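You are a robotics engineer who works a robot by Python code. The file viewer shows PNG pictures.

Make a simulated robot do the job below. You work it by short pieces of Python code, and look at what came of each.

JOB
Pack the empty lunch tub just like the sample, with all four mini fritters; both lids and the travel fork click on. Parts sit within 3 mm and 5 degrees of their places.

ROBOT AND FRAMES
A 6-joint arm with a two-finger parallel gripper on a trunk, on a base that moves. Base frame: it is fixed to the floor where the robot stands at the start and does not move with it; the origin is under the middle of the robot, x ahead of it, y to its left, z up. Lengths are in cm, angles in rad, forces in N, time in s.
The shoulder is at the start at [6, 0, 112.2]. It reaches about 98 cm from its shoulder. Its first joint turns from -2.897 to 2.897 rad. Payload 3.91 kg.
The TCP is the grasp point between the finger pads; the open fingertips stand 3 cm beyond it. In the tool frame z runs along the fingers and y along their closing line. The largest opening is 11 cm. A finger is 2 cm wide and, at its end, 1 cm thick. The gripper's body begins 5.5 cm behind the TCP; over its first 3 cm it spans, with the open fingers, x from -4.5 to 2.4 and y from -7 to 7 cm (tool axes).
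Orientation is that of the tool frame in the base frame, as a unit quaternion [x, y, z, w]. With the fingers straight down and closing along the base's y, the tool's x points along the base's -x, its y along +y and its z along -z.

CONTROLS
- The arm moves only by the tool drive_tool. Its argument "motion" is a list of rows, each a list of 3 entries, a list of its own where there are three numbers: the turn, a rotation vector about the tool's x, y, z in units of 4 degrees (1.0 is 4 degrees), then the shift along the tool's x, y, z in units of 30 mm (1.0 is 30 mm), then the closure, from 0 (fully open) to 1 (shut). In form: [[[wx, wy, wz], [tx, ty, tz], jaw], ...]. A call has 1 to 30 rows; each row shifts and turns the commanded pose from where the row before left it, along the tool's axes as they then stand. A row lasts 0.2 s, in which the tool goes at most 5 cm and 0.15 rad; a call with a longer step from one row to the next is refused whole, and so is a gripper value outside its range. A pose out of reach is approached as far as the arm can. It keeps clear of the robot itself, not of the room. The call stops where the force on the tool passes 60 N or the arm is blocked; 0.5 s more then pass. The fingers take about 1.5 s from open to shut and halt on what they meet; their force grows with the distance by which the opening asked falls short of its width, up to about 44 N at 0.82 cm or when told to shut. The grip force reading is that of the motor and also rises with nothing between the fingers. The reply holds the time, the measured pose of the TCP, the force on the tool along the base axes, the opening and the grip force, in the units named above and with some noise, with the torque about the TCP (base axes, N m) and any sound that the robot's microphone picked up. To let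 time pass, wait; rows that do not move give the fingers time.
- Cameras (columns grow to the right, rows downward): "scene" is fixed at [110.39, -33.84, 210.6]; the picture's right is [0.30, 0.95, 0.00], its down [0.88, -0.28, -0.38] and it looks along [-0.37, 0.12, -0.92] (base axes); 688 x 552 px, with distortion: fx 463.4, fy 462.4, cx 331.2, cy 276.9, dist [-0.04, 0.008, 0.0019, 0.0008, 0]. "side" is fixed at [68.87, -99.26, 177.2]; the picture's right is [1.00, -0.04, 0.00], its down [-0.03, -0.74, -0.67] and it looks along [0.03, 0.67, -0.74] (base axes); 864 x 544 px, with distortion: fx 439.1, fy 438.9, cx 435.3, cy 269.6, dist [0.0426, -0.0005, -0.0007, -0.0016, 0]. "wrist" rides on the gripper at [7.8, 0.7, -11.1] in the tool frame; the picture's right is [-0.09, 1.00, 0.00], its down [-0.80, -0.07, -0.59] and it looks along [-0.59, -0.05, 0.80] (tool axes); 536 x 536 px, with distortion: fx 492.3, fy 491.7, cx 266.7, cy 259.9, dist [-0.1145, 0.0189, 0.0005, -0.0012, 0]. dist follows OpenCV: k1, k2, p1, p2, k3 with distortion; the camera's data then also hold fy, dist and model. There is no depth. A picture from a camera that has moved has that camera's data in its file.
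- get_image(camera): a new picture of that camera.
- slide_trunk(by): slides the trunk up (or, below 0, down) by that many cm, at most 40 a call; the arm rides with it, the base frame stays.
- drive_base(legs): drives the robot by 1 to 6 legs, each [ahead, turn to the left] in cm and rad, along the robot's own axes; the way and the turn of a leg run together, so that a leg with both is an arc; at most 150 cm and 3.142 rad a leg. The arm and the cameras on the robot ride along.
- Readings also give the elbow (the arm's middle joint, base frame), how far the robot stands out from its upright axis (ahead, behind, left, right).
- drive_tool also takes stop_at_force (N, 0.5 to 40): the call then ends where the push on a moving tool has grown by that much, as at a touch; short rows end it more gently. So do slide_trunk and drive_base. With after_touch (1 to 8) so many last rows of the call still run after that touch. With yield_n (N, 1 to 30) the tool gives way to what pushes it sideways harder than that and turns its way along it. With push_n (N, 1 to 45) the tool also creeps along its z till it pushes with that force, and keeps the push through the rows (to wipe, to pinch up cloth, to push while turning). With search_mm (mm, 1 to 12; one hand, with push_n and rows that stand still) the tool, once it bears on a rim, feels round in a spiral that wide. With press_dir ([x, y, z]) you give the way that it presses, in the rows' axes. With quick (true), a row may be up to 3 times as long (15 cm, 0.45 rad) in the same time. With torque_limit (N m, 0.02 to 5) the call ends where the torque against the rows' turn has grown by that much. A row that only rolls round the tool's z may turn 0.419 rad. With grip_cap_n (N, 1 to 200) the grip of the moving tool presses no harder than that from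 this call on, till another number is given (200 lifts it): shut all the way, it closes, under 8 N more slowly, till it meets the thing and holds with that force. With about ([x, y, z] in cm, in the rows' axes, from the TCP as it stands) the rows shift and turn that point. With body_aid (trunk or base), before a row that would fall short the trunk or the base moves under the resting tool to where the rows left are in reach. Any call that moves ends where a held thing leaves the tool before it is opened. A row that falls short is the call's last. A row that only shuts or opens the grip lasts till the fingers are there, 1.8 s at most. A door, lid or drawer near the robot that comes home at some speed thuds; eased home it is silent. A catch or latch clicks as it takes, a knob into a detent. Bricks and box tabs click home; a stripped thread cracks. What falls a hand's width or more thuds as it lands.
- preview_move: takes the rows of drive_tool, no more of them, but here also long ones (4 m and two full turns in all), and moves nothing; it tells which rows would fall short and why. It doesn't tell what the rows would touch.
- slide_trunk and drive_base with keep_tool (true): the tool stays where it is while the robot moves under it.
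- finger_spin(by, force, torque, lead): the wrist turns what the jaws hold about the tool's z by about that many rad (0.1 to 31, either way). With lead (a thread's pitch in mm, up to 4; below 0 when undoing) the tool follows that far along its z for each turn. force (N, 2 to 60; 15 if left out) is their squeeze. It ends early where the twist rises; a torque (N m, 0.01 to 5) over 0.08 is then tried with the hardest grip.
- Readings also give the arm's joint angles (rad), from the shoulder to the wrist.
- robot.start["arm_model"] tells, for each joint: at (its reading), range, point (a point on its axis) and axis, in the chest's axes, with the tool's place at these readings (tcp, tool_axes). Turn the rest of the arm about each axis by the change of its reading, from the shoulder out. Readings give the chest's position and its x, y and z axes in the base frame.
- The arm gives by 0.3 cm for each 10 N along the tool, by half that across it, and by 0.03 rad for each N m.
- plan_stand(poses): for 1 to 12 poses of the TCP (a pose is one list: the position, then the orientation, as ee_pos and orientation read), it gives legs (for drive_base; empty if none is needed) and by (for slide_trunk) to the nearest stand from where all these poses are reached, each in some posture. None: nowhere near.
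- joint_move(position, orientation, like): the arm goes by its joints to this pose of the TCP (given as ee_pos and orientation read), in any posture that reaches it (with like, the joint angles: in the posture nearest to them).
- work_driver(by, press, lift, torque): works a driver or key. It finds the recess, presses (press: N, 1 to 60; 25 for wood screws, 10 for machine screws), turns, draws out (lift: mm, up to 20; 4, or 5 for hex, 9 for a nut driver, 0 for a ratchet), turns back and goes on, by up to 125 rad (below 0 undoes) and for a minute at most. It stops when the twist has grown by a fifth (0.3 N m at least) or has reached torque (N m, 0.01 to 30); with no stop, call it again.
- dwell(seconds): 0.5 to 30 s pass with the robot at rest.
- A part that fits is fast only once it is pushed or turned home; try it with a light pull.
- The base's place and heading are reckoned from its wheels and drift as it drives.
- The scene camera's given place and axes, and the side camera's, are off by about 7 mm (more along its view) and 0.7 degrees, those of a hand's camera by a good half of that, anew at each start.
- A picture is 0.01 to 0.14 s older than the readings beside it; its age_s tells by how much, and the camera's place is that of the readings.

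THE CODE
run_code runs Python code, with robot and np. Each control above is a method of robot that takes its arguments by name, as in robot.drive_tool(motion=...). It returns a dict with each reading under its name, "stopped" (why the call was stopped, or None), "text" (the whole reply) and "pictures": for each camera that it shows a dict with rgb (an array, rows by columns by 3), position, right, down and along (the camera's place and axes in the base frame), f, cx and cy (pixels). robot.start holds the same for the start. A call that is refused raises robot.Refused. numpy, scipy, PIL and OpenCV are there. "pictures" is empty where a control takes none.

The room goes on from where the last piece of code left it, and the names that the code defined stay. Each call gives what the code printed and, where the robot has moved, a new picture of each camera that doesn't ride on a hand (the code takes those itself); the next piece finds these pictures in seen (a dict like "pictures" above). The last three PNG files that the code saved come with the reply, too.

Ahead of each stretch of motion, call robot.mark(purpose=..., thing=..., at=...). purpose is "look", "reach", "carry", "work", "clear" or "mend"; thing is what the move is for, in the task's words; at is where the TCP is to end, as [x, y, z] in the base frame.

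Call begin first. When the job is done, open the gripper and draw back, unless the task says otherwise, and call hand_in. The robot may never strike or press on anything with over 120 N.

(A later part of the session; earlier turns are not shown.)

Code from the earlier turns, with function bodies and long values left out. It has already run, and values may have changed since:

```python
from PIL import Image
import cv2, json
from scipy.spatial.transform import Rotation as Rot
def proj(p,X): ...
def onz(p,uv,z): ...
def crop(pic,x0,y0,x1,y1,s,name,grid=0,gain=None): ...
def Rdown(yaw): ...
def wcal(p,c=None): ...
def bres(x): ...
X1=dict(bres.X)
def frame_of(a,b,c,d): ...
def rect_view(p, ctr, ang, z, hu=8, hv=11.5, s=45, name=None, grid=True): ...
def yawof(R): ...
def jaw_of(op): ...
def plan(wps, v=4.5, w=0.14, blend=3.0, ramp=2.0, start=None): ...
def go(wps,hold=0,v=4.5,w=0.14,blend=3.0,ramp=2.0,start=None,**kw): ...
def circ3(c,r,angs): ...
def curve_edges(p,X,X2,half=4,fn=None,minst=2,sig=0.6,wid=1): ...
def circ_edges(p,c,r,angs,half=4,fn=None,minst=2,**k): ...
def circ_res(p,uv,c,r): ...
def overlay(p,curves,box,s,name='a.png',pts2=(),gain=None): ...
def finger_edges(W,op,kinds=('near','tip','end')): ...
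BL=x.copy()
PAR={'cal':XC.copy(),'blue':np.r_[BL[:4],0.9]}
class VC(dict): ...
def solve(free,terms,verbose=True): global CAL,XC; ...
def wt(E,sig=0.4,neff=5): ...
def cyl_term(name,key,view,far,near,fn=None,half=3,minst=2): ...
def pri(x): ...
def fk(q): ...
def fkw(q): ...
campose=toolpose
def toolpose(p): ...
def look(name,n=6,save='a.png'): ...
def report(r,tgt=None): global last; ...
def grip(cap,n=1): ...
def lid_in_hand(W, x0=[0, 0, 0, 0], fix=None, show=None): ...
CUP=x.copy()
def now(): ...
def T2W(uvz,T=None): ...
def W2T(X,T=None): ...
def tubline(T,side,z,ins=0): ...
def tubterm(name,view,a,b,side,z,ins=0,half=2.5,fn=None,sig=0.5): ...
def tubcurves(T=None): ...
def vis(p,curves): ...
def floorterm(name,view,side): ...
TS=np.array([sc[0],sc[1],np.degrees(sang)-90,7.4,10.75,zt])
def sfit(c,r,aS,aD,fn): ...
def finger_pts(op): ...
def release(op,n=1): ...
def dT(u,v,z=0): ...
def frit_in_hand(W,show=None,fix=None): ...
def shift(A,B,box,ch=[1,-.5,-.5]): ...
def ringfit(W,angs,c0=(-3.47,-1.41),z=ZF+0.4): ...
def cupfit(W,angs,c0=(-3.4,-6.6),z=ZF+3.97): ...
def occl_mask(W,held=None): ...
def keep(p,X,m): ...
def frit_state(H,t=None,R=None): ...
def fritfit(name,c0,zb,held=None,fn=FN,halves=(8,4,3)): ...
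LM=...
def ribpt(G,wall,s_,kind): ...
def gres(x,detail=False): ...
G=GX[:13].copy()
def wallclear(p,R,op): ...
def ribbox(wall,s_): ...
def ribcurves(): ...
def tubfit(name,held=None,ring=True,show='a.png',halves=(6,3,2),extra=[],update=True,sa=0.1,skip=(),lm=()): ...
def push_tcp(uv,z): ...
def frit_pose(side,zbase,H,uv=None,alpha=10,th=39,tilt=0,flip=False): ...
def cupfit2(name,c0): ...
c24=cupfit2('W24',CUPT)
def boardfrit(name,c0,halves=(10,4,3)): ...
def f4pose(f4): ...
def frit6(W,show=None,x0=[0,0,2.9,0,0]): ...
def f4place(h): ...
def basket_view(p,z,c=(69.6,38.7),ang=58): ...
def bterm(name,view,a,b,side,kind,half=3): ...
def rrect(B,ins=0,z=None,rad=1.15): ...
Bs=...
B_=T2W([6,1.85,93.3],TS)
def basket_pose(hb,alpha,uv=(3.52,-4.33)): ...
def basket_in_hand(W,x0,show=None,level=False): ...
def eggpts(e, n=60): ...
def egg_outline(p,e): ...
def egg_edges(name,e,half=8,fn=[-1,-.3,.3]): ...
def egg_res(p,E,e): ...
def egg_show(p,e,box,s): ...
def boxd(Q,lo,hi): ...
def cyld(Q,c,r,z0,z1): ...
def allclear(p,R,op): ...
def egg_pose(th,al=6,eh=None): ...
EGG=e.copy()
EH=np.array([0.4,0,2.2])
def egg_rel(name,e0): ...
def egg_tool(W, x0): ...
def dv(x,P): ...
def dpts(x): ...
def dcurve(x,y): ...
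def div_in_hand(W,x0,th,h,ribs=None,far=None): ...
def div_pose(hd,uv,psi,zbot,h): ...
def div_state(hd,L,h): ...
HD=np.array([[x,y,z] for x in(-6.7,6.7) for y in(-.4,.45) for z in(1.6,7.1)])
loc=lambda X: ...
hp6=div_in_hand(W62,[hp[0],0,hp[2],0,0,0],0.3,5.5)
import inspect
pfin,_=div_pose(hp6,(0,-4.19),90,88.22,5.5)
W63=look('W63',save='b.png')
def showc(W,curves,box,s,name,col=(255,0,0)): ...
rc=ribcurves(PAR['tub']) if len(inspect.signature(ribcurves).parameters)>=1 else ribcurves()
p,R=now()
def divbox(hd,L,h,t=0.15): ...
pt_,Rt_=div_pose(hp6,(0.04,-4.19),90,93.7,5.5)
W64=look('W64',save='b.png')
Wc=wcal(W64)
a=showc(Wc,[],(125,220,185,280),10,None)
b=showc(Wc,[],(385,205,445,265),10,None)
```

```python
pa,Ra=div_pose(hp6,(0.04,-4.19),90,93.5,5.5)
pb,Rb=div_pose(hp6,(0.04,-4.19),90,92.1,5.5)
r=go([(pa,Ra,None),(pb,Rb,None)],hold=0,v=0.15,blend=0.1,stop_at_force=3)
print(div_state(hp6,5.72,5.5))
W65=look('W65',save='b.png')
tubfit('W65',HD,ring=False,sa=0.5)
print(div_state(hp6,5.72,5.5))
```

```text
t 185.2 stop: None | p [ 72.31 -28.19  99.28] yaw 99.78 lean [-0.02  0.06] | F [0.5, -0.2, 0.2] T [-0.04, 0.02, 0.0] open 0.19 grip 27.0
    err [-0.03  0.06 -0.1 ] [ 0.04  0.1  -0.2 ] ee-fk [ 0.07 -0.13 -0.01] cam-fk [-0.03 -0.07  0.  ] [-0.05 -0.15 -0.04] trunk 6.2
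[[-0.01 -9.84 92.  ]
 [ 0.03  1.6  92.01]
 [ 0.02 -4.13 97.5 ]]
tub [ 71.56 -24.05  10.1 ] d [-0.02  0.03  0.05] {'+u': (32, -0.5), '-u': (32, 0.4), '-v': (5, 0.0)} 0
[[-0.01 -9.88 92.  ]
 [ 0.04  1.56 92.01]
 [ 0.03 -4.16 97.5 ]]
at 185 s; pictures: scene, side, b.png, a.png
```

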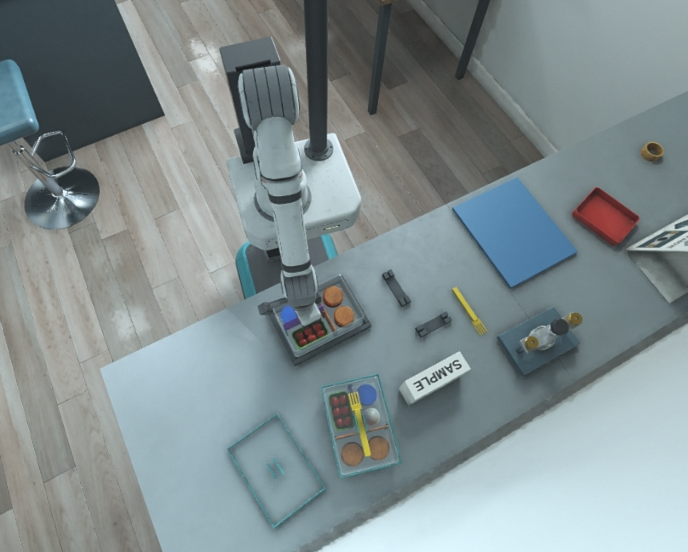

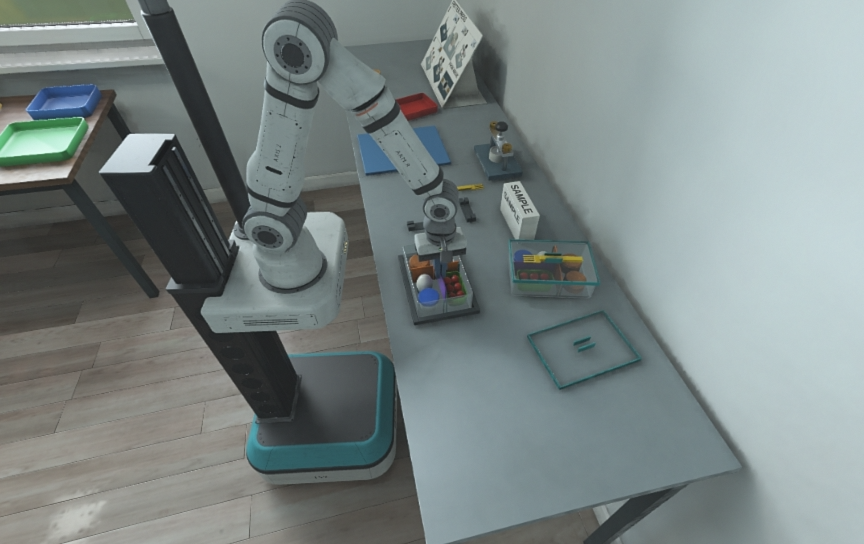

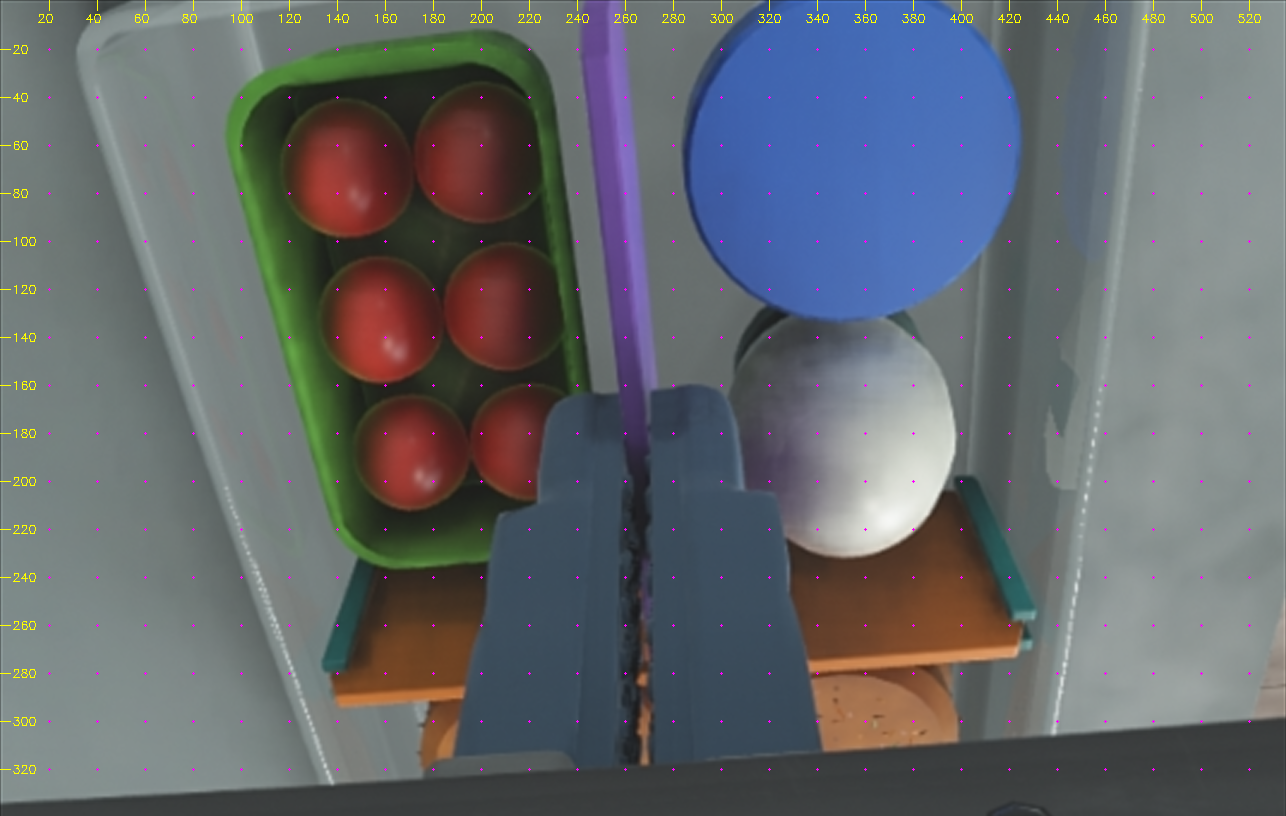

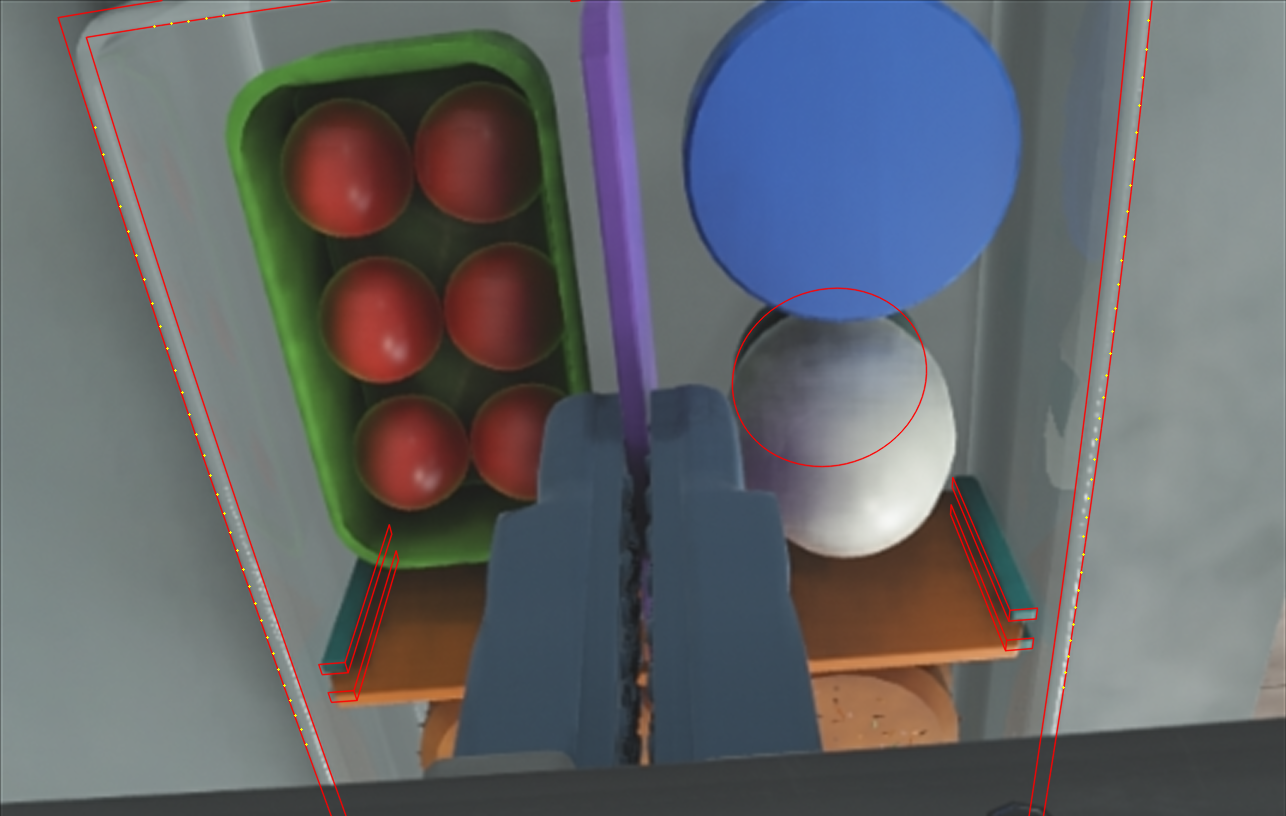

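```python
print(CUP, BL, c24, Bs, B_, EGG, EH)
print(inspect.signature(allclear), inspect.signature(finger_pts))
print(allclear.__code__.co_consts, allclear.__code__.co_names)
Wc=wcal(W65)
for z in (91.5,92,92.5):
    print(z,[np.round(W2T(onz(Wc,px,z)),2).tolist() for px in [(286,62),(425,55),(352,133)]])
for z in (90.5,91,91.5):
    print(z,[np.round(W2T(onz(Wc,px,z)),2).tolist() for px in [(94,55),(231,45),(246,160),(170,236),(190,12)]])
```

```text
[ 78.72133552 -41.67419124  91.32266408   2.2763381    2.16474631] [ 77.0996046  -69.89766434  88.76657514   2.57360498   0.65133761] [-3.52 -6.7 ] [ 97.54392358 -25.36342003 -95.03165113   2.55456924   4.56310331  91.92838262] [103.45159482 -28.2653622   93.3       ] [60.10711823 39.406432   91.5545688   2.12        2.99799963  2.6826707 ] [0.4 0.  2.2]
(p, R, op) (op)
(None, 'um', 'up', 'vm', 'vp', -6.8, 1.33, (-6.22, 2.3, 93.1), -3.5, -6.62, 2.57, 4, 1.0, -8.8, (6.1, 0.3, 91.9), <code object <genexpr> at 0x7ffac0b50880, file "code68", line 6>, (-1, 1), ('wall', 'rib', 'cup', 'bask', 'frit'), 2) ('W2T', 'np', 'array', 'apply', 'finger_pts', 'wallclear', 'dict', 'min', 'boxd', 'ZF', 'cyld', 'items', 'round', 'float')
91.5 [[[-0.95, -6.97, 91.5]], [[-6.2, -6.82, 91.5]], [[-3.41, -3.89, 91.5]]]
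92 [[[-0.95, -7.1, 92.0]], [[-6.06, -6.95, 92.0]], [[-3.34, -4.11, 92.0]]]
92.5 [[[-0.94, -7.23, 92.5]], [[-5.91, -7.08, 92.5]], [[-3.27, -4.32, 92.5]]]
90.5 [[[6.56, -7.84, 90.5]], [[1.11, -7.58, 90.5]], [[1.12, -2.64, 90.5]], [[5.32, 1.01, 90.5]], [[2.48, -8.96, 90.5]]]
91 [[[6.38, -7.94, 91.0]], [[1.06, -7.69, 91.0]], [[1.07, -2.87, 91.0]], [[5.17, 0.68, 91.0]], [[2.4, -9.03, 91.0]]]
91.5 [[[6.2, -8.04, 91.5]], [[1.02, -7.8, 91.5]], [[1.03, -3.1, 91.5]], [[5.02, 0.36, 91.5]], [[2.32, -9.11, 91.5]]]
at 185 s; pictures: none, as the robot has not moved
```

```python
pa,Ra=div_pose(hp6,(0.03,-4.18),90,88.7,5.5)
pb,Rb=div_pose(hp6,(0.03,-4.18),90,87.7,5.5)
robot.mark(purpose="work",thing="purple divider",at=list(map(float,pfin)))
r=go([(pa,Ra,None)],v=0.5,stop_at_force=6)
print(div_state(hp6,5.72,5.5))
if r['stopped'] is None:
    r=go([(pb,Rb,None)],v=0.12,stop_at_force=10)
    print(r['text'][:500])
    print(div_state(hp6,5.72,5.5))
W66=look('W66',save='b.png')
tubfit('W66',HD,ring=False,sa=0.5)
print(div_state(hp6,5.72,5.5))
```

```text
t 187.5 stop: None | p [ 72.34 -28.26  96.05] yaw 99.84 lean [-0.02  0.07] | F [-0.2, -0.2, -0.8] T [-0.02, 0.01, -0.03] open 0.19 grip 26.6
    err [ 0.03 -0.06  0.08] [ 0.06  0.1  -0.2 ] ee-fk [ 0.1  -0.06 -0.15] cam-fk [ 0.02 -0.05  0.06] [ 0.04 -0.11  0.08] trunk 6.2
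[[ 0.02 -9.95 88.77]
 [ 0.06  1.49 88.78]
 [ 0.05 -4.24 94.28]]
t 190.1 stop: stopped in row 11: the force on the tool changed by as much as was asked; the commanded pose now lies on the row's line, as far along as the tool got | p [ 72.35 -28.2   95.43] yaw 100.18 lean [-0.02  0.04] | F [-1.7, 0.0, 2.0] T [-0.05, 0.01, -0.05] open 0.19 grip 26.6
    err [0.04 0.   0.45] [0.03 0.11 0.14] ee-fk [ 0.18 -0.08 -0.09] cam-fk [ 0.03  0.09 -0.01] [-0.09 -0.03  0.08] trunk 6.2
   >> stopped in row 11: the force on the tool changed by as much as was asked; the commanded pose now lies on the row's line, as far along as the tool got
clock: 190.1
ee_pos: [72.53, -28.28, 95.34]
orientation: [0.767, -0.642, 0.0, 0.0]
ft_force: [-1.7, 0.0, 2.0]
torque: [-0.05, 0.01, -0.05]
opening: 0.19
grasp_force: 26.6
joint angles: [0.115, 0.372, 0.0, 2.346, 0.002, 0.424, -1.871]
elbow: [53.99, -25.98, 148.16]
joints allow a turn about the tool's z of: [4.887, -1.047]
trunk travel left (down, up): [-54.8, 6.2]
robot x, y, heading: [30.23, -24.22, -0.007]
stands out: [48.4, 26.0, 26.3, 26.3]
chest position: [29.95, -23.83, 112.23]
chest axes:
[[ 0.07 -9.9  88.15]
 [ 0.04  1.54 88.16]
 [ 0.07 -4.18 93.65]]
tub [ 71.6  -24.06   9.96] d [ 0.04 -0.01 -0.14] {'+u': (17, -0.1), '-u': (20, -0.1), '-v': (20, -0.1)} 0
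[[ 0.06 -9.88 88.15]
 [ 0.    1.56 88.16]
 [ 0.04 -4.16 93.65]]
at 190 s; pictures: scene, side, b.png, a.png
```

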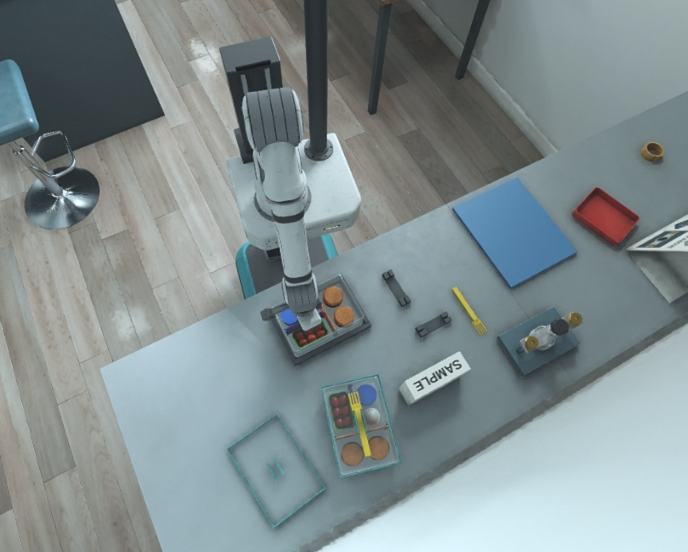

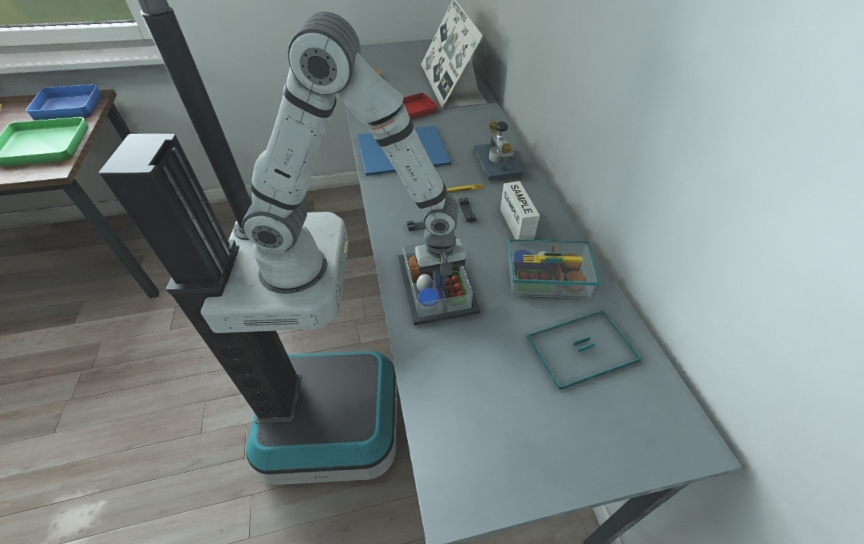

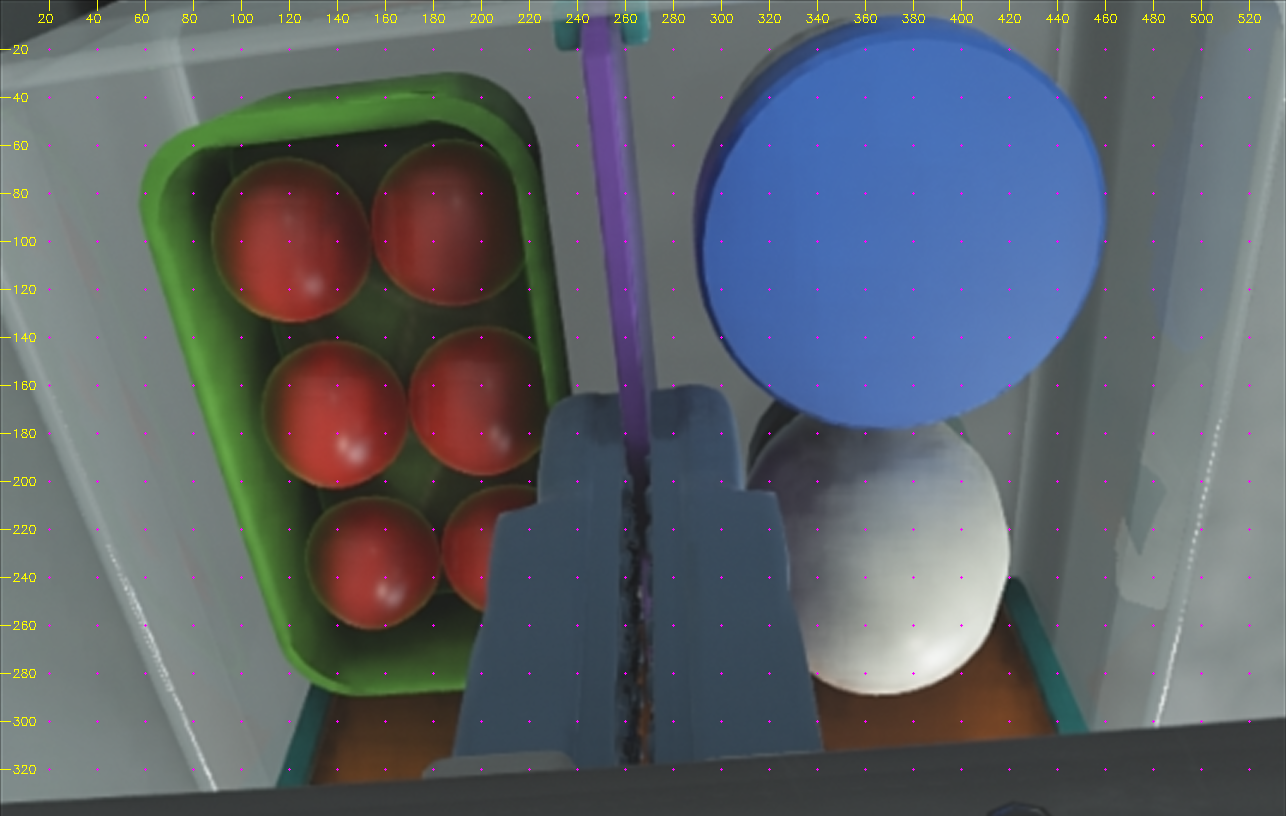

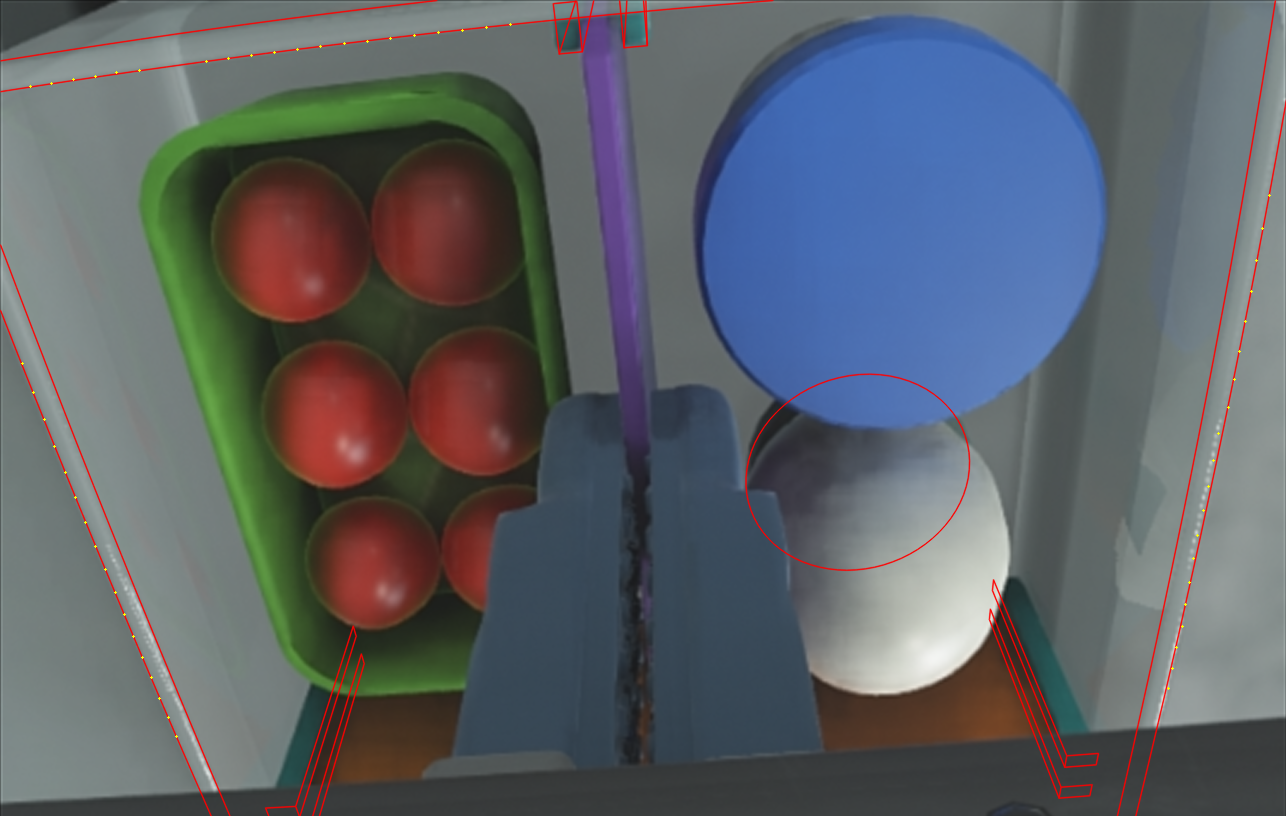

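```python
p,R=now()
robot.mark(purpose="clear",thing="purple divider",at=[float(p[0]),float(p[1]),104.0])
r=release(1.3)
print(r['opening'],r['grasp_force'])
if r['opening']>1.0 and r['grasp_force']<5:
    q=T2W(0,-2.0,104.5); q=np.array(q).ravel()
    r=go([(np.array([p[0],p[1],99.5]),None,None),(q,Rdown(100),2.5)],hold=1,blend=1.5)
W67=look('W67',save='b.png')
tubfit('W67',None,ring=False,sa=0.5)
```

```text
t 190.9 stop: None | p [ 72.32 -28.12  95.35] yaw 100.18 lean [-0.13  0.06] | F [0.2, -0.2, -0.1] T [0.0, -0.03, 0.01] open 1.28 grip 0.1
     ee-fk [ 0.22 -0.16 -0.03] cam-fk [0.07 0.01 0.04] [-0.11 -0.12  0.08] trunk 6.2
   >> mean force: [-0.31, -0.12, 0.61]
1.28 0.1
Traceback (most recent call last):
  File "code93", line 6, in <module>
    q=T2W(0,-2.0,104.5); q=np.array(q).ravel()
TypeError: T2W() takes from 1 to 2 positional arguments but 3 were given
at 191 s; pictures: scene, side
```

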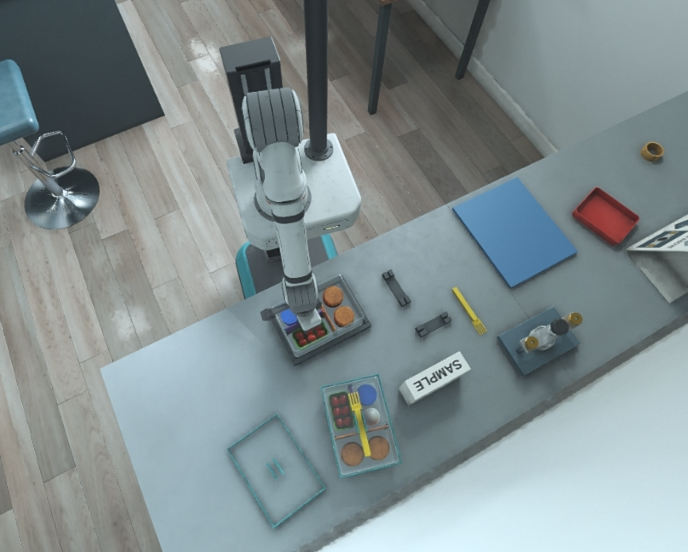

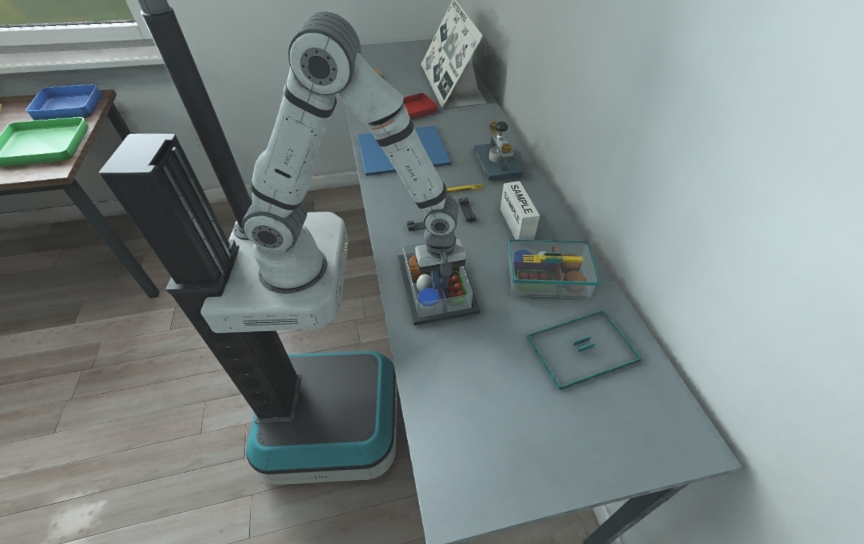

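```python
p,R=now()
r=go([(np.array([p[0],p[1],98.5]),None,1.3),(np.array([p[0],p[1],104.0]),None,4.5)],hold=1,blend=0.5)
W67=look('W67',save='b.png')
tubfit('W67',None,ring=False,sa=0.5)
```

```text
t 192.3 stop: None | p [ 72.35 -28.22 104.14] yaw 100.28 lean [ 0.2  -0.03] | F [-0.4, -0.2, 0.7] T [-0.03, 0.02, -0.02] open 4.49 grip 0.1
    err [ 0.03 -0.09  0.14] [-0.09 -0.34  0.1 ] ee-fk [ 0.05 -0.16 -0.04] cam-fk [ 0.03  0.03 -0.08] [-0.08  0.03 -0.19] trunk 6.2
tub [ 71.65 -24.05  10.05] d [0.05 0.01 0.09] {'+u': (25, -0.2), '-u': (25, 0.2)} 0
at 192 s; pictures: scene, side, b.png, a.png
```

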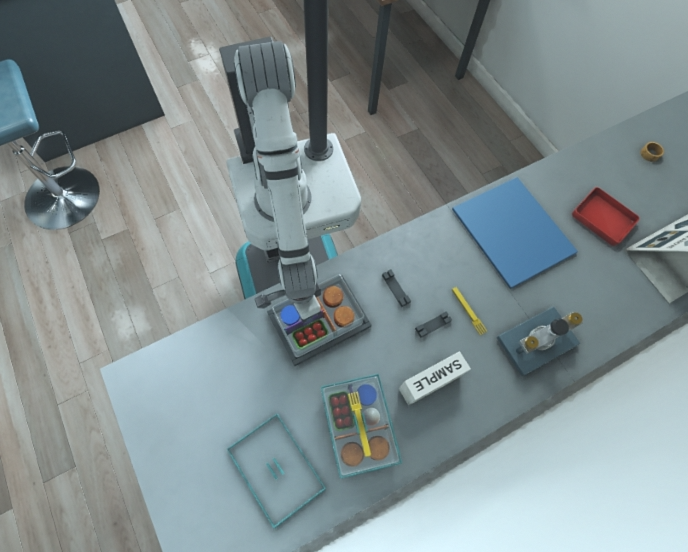

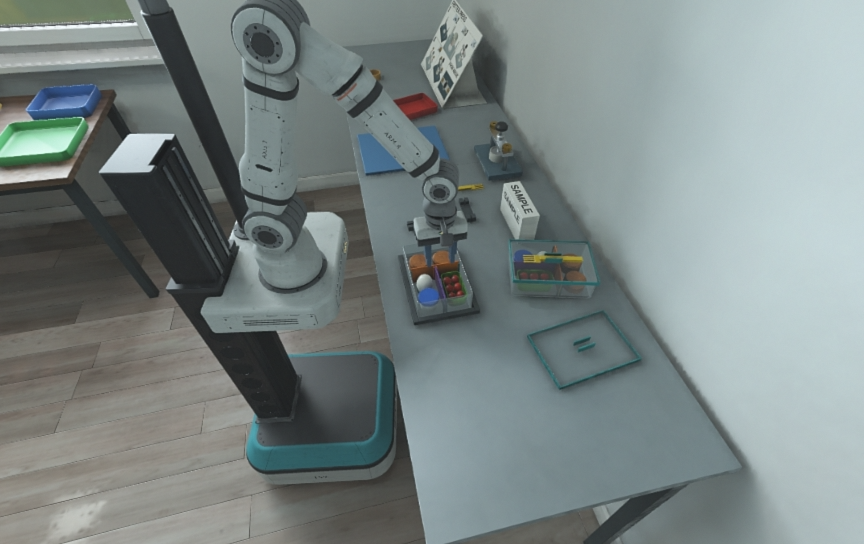

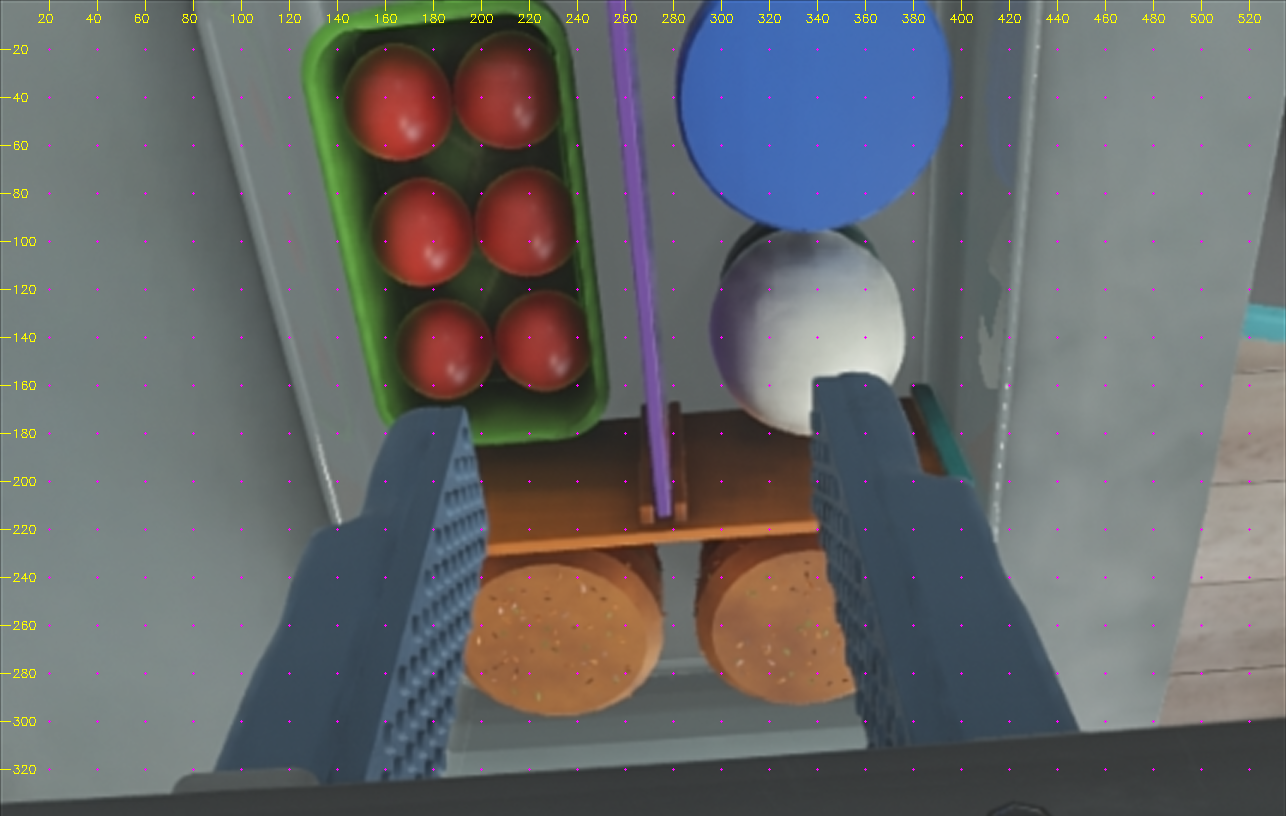

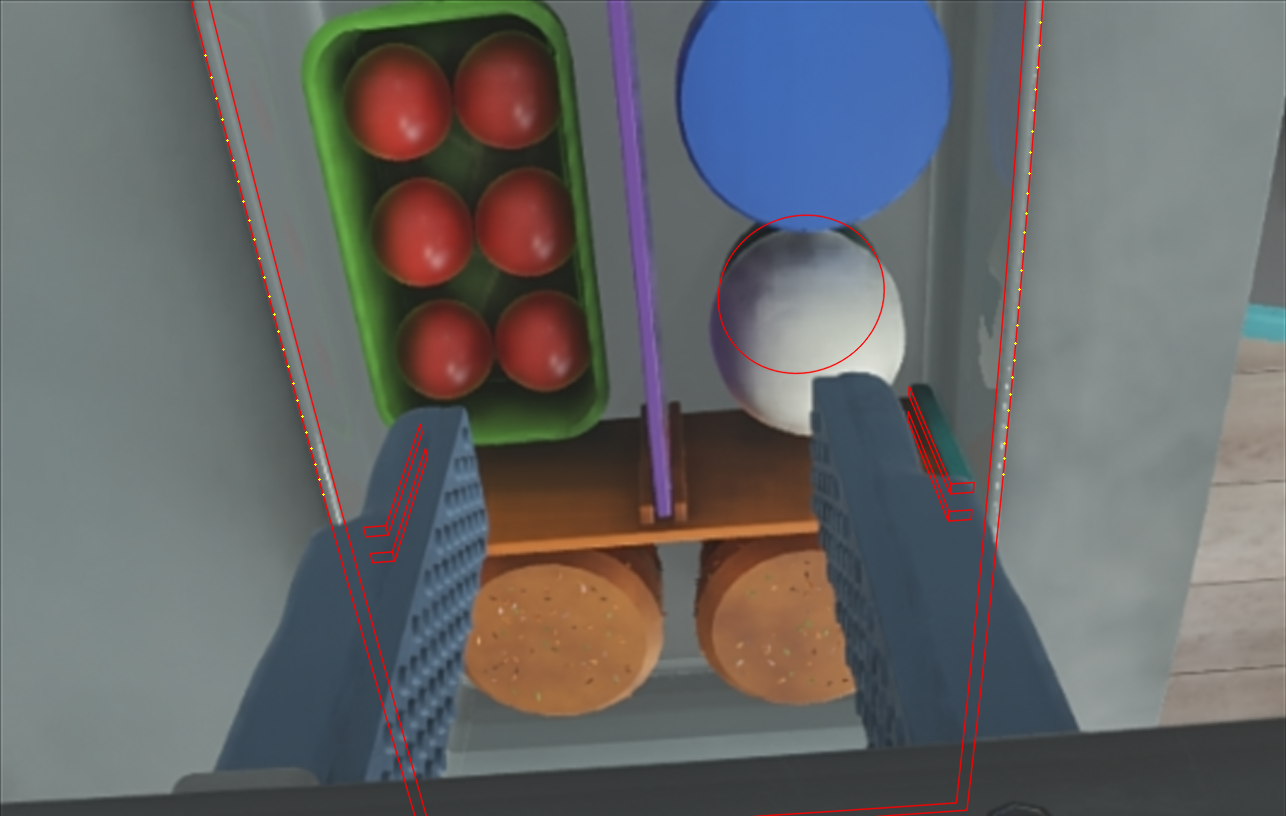

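```python
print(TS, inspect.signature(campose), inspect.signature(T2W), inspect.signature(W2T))
print({k:np.round(v,1).tolist() for k,v in X1.items()})
Wc=wcal(W67)
print({k:(v if k!='rgb' else None) for k,v in Wc.items()})
p,R=now()
def simview(p2,R2,W=Wc,p1=p,R1=R):
    V=dict(W); D=R2*R1.inv()
    V['position']=p2+D.apply(np.array(W['position'])-p1)
    for k in('right','down','along'): V[k]=D.apply(np.array(W[k]))
    return V
SC=np.array([[u,v,94.8] for u in(-7.5,7.5) for v in(-10.8,10.8)]+[[0,0,96]])
SW=T2W(SC,TS)
print(SW)
for tp,yw in [((98,-35,112),72),((99,-34,112),80),((98,-36,114),72)]:
    print(tp,yw,np.round(proj(simview(np.array(tp,float),Rdown(yw)),SW)).tolist())
```

```text
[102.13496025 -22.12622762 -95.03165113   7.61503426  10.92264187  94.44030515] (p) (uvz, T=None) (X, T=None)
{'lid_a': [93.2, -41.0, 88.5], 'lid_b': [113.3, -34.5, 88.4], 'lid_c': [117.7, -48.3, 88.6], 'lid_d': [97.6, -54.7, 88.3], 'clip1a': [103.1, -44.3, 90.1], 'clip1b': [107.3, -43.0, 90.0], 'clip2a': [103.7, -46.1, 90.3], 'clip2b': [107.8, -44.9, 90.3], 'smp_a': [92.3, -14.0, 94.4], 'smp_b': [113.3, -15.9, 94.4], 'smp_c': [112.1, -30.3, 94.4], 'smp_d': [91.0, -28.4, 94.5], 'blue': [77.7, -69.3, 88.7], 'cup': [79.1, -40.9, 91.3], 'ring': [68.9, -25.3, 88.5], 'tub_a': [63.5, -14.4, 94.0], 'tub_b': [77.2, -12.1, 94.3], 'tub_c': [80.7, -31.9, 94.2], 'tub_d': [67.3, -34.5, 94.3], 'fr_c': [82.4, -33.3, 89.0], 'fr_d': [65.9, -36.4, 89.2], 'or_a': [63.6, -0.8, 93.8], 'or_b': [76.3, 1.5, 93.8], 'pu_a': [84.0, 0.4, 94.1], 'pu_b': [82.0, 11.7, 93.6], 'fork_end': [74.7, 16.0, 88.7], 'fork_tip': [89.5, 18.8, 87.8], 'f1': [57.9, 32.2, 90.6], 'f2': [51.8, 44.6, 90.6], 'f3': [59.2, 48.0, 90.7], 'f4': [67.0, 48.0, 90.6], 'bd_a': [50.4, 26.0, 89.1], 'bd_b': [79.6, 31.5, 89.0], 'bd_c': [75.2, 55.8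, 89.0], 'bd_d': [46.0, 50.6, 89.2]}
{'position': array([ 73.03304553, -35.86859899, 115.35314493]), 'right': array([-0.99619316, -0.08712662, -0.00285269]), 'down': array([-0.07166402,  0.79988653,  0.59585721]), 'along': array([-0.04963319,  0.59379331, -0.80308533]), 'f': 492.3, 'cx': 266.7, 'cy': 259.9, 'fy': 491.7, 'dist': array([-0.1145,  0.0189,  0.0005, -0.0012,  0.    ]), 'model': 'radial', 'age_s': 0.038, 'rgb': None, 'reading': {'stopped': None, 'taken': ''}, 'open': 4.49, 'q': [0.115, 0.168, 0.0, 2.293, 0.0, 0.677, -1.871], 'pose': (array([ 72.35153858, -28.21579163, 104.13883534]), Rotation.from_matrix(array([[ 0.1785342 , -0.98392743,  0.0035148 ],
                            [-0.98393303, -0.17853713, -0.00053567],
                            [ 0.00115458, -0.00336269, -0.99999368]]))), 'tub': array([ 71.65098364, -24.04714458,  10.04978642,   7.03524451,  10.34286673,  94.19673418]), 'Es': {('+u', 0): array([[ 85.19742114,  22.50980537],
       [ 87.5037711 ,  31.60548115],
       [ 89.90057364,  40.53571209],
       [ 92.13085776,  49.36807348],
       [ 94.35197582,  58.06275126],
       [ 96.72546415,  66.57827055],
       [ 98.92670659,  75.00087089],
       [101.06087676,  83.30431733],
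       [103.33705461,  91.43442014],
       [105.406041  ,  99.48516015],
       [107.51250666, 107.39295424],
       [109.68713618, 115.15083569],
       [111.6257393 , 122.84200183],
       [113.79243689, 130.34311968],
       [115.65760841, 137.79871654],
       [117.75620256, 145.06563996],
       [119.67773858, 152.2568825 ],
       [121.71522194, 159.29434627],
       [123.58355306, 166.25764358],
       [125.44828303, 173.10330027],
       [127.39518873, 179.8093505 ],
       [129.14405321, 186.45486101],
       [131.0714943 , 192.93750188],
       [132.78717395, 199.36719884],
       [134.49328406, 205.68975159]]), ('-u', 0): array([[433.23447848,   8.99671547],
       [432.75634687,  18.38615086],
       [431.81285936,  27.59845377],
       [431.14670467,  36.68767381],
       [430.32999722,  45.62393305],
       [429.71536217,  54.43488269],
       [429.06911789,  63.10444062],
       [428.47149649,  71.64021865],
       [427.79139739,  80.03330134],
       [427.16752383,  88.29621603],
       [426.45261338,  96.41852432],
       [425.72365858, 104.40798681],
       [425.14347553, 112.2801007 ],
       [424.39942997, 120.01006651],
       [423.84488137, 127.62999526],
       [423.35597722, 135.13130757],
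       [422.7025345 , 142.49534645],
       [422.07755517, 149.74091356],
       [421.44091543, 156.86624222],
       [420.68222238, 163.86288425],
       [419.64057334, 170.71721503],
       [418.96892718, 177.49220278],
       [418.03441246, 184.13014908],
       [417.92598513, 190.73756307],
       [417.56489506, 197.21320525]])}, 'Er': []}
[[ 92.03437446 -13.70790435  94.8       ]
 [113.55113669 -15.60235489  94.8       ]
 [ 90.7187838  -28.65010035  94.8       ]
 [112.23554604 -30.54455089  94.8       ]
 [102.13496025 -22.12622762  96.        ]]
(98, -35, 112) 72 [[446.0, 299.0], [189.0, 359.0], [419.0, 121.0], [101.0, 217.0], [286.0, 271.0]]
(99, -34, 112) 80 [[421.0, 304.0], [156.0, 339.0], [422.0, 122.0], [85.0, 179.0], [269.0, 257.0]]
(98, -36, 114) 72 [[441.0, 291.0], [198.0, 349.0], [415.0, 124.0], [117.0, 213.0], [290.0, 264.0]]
at 192 s; pictures: none, as the robot has not moved
```

```python
robot.mark(purpose="reach",thing="tub lid",at=[105.1,-45.3,92.2])
r=go([(np.array([99,-35,111.0]),Rdown(78),10.0)],hold=1)
W68=look('W68',n=12,save='b.png')
```

```text
t 194.5 stop: None | p [ 99.01 -34.93 110.86] yaw 78.17 lean [-0.25  0.04] | F [-0.2, -0.4, -0.2] T [0.0, -0.01, 0.05] open 10.03 grip 0.2
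    err [ 0.01  0.07 -0.14] [0.04 0.25 0.17] ee-fk [ 0.04 -0.11  0.02] cam-fk [-0.06 -0.02  0.04] [-0.04  0.08 -0.04] trunk 6.2
at 195 s; pictures: scene, side, b.png
```

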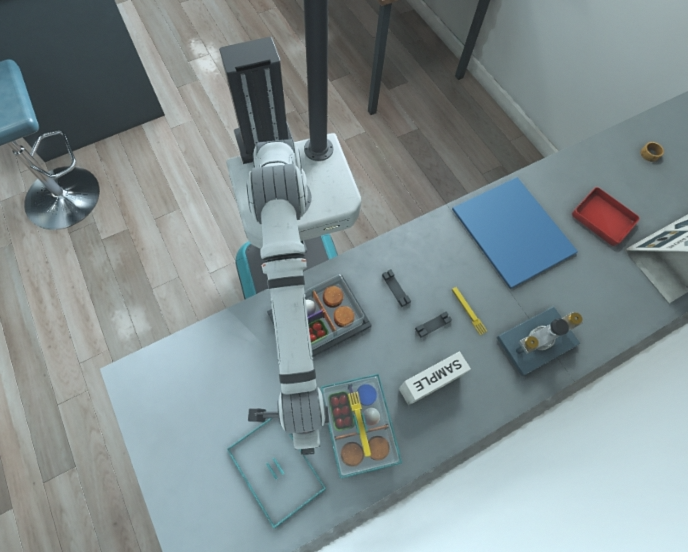

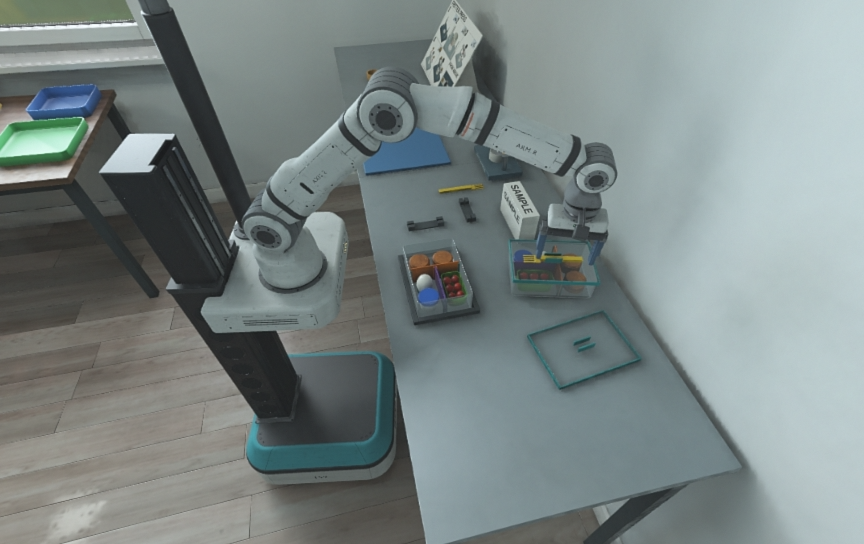

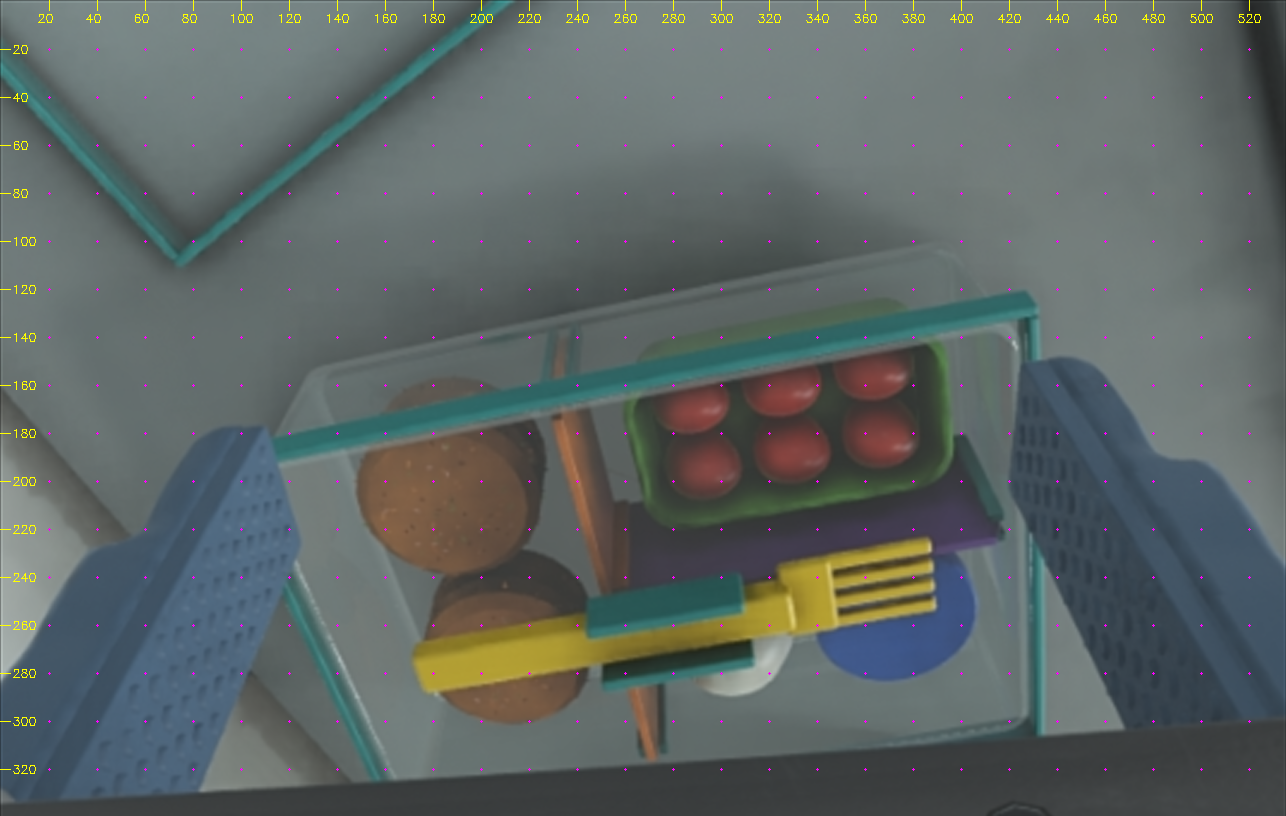

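```python
Wc=wcal(W68)
crop(Wc,100,120,280,330,6,'a.png',grid=10)
crop(Wc,260,90,450,320,6,'b.png',grid=10)
crop(Wc,165,215,395,300,6,'c.png',grid=10)
```

```text
at 195 s; pictures: a.png, b.png, c.png
```

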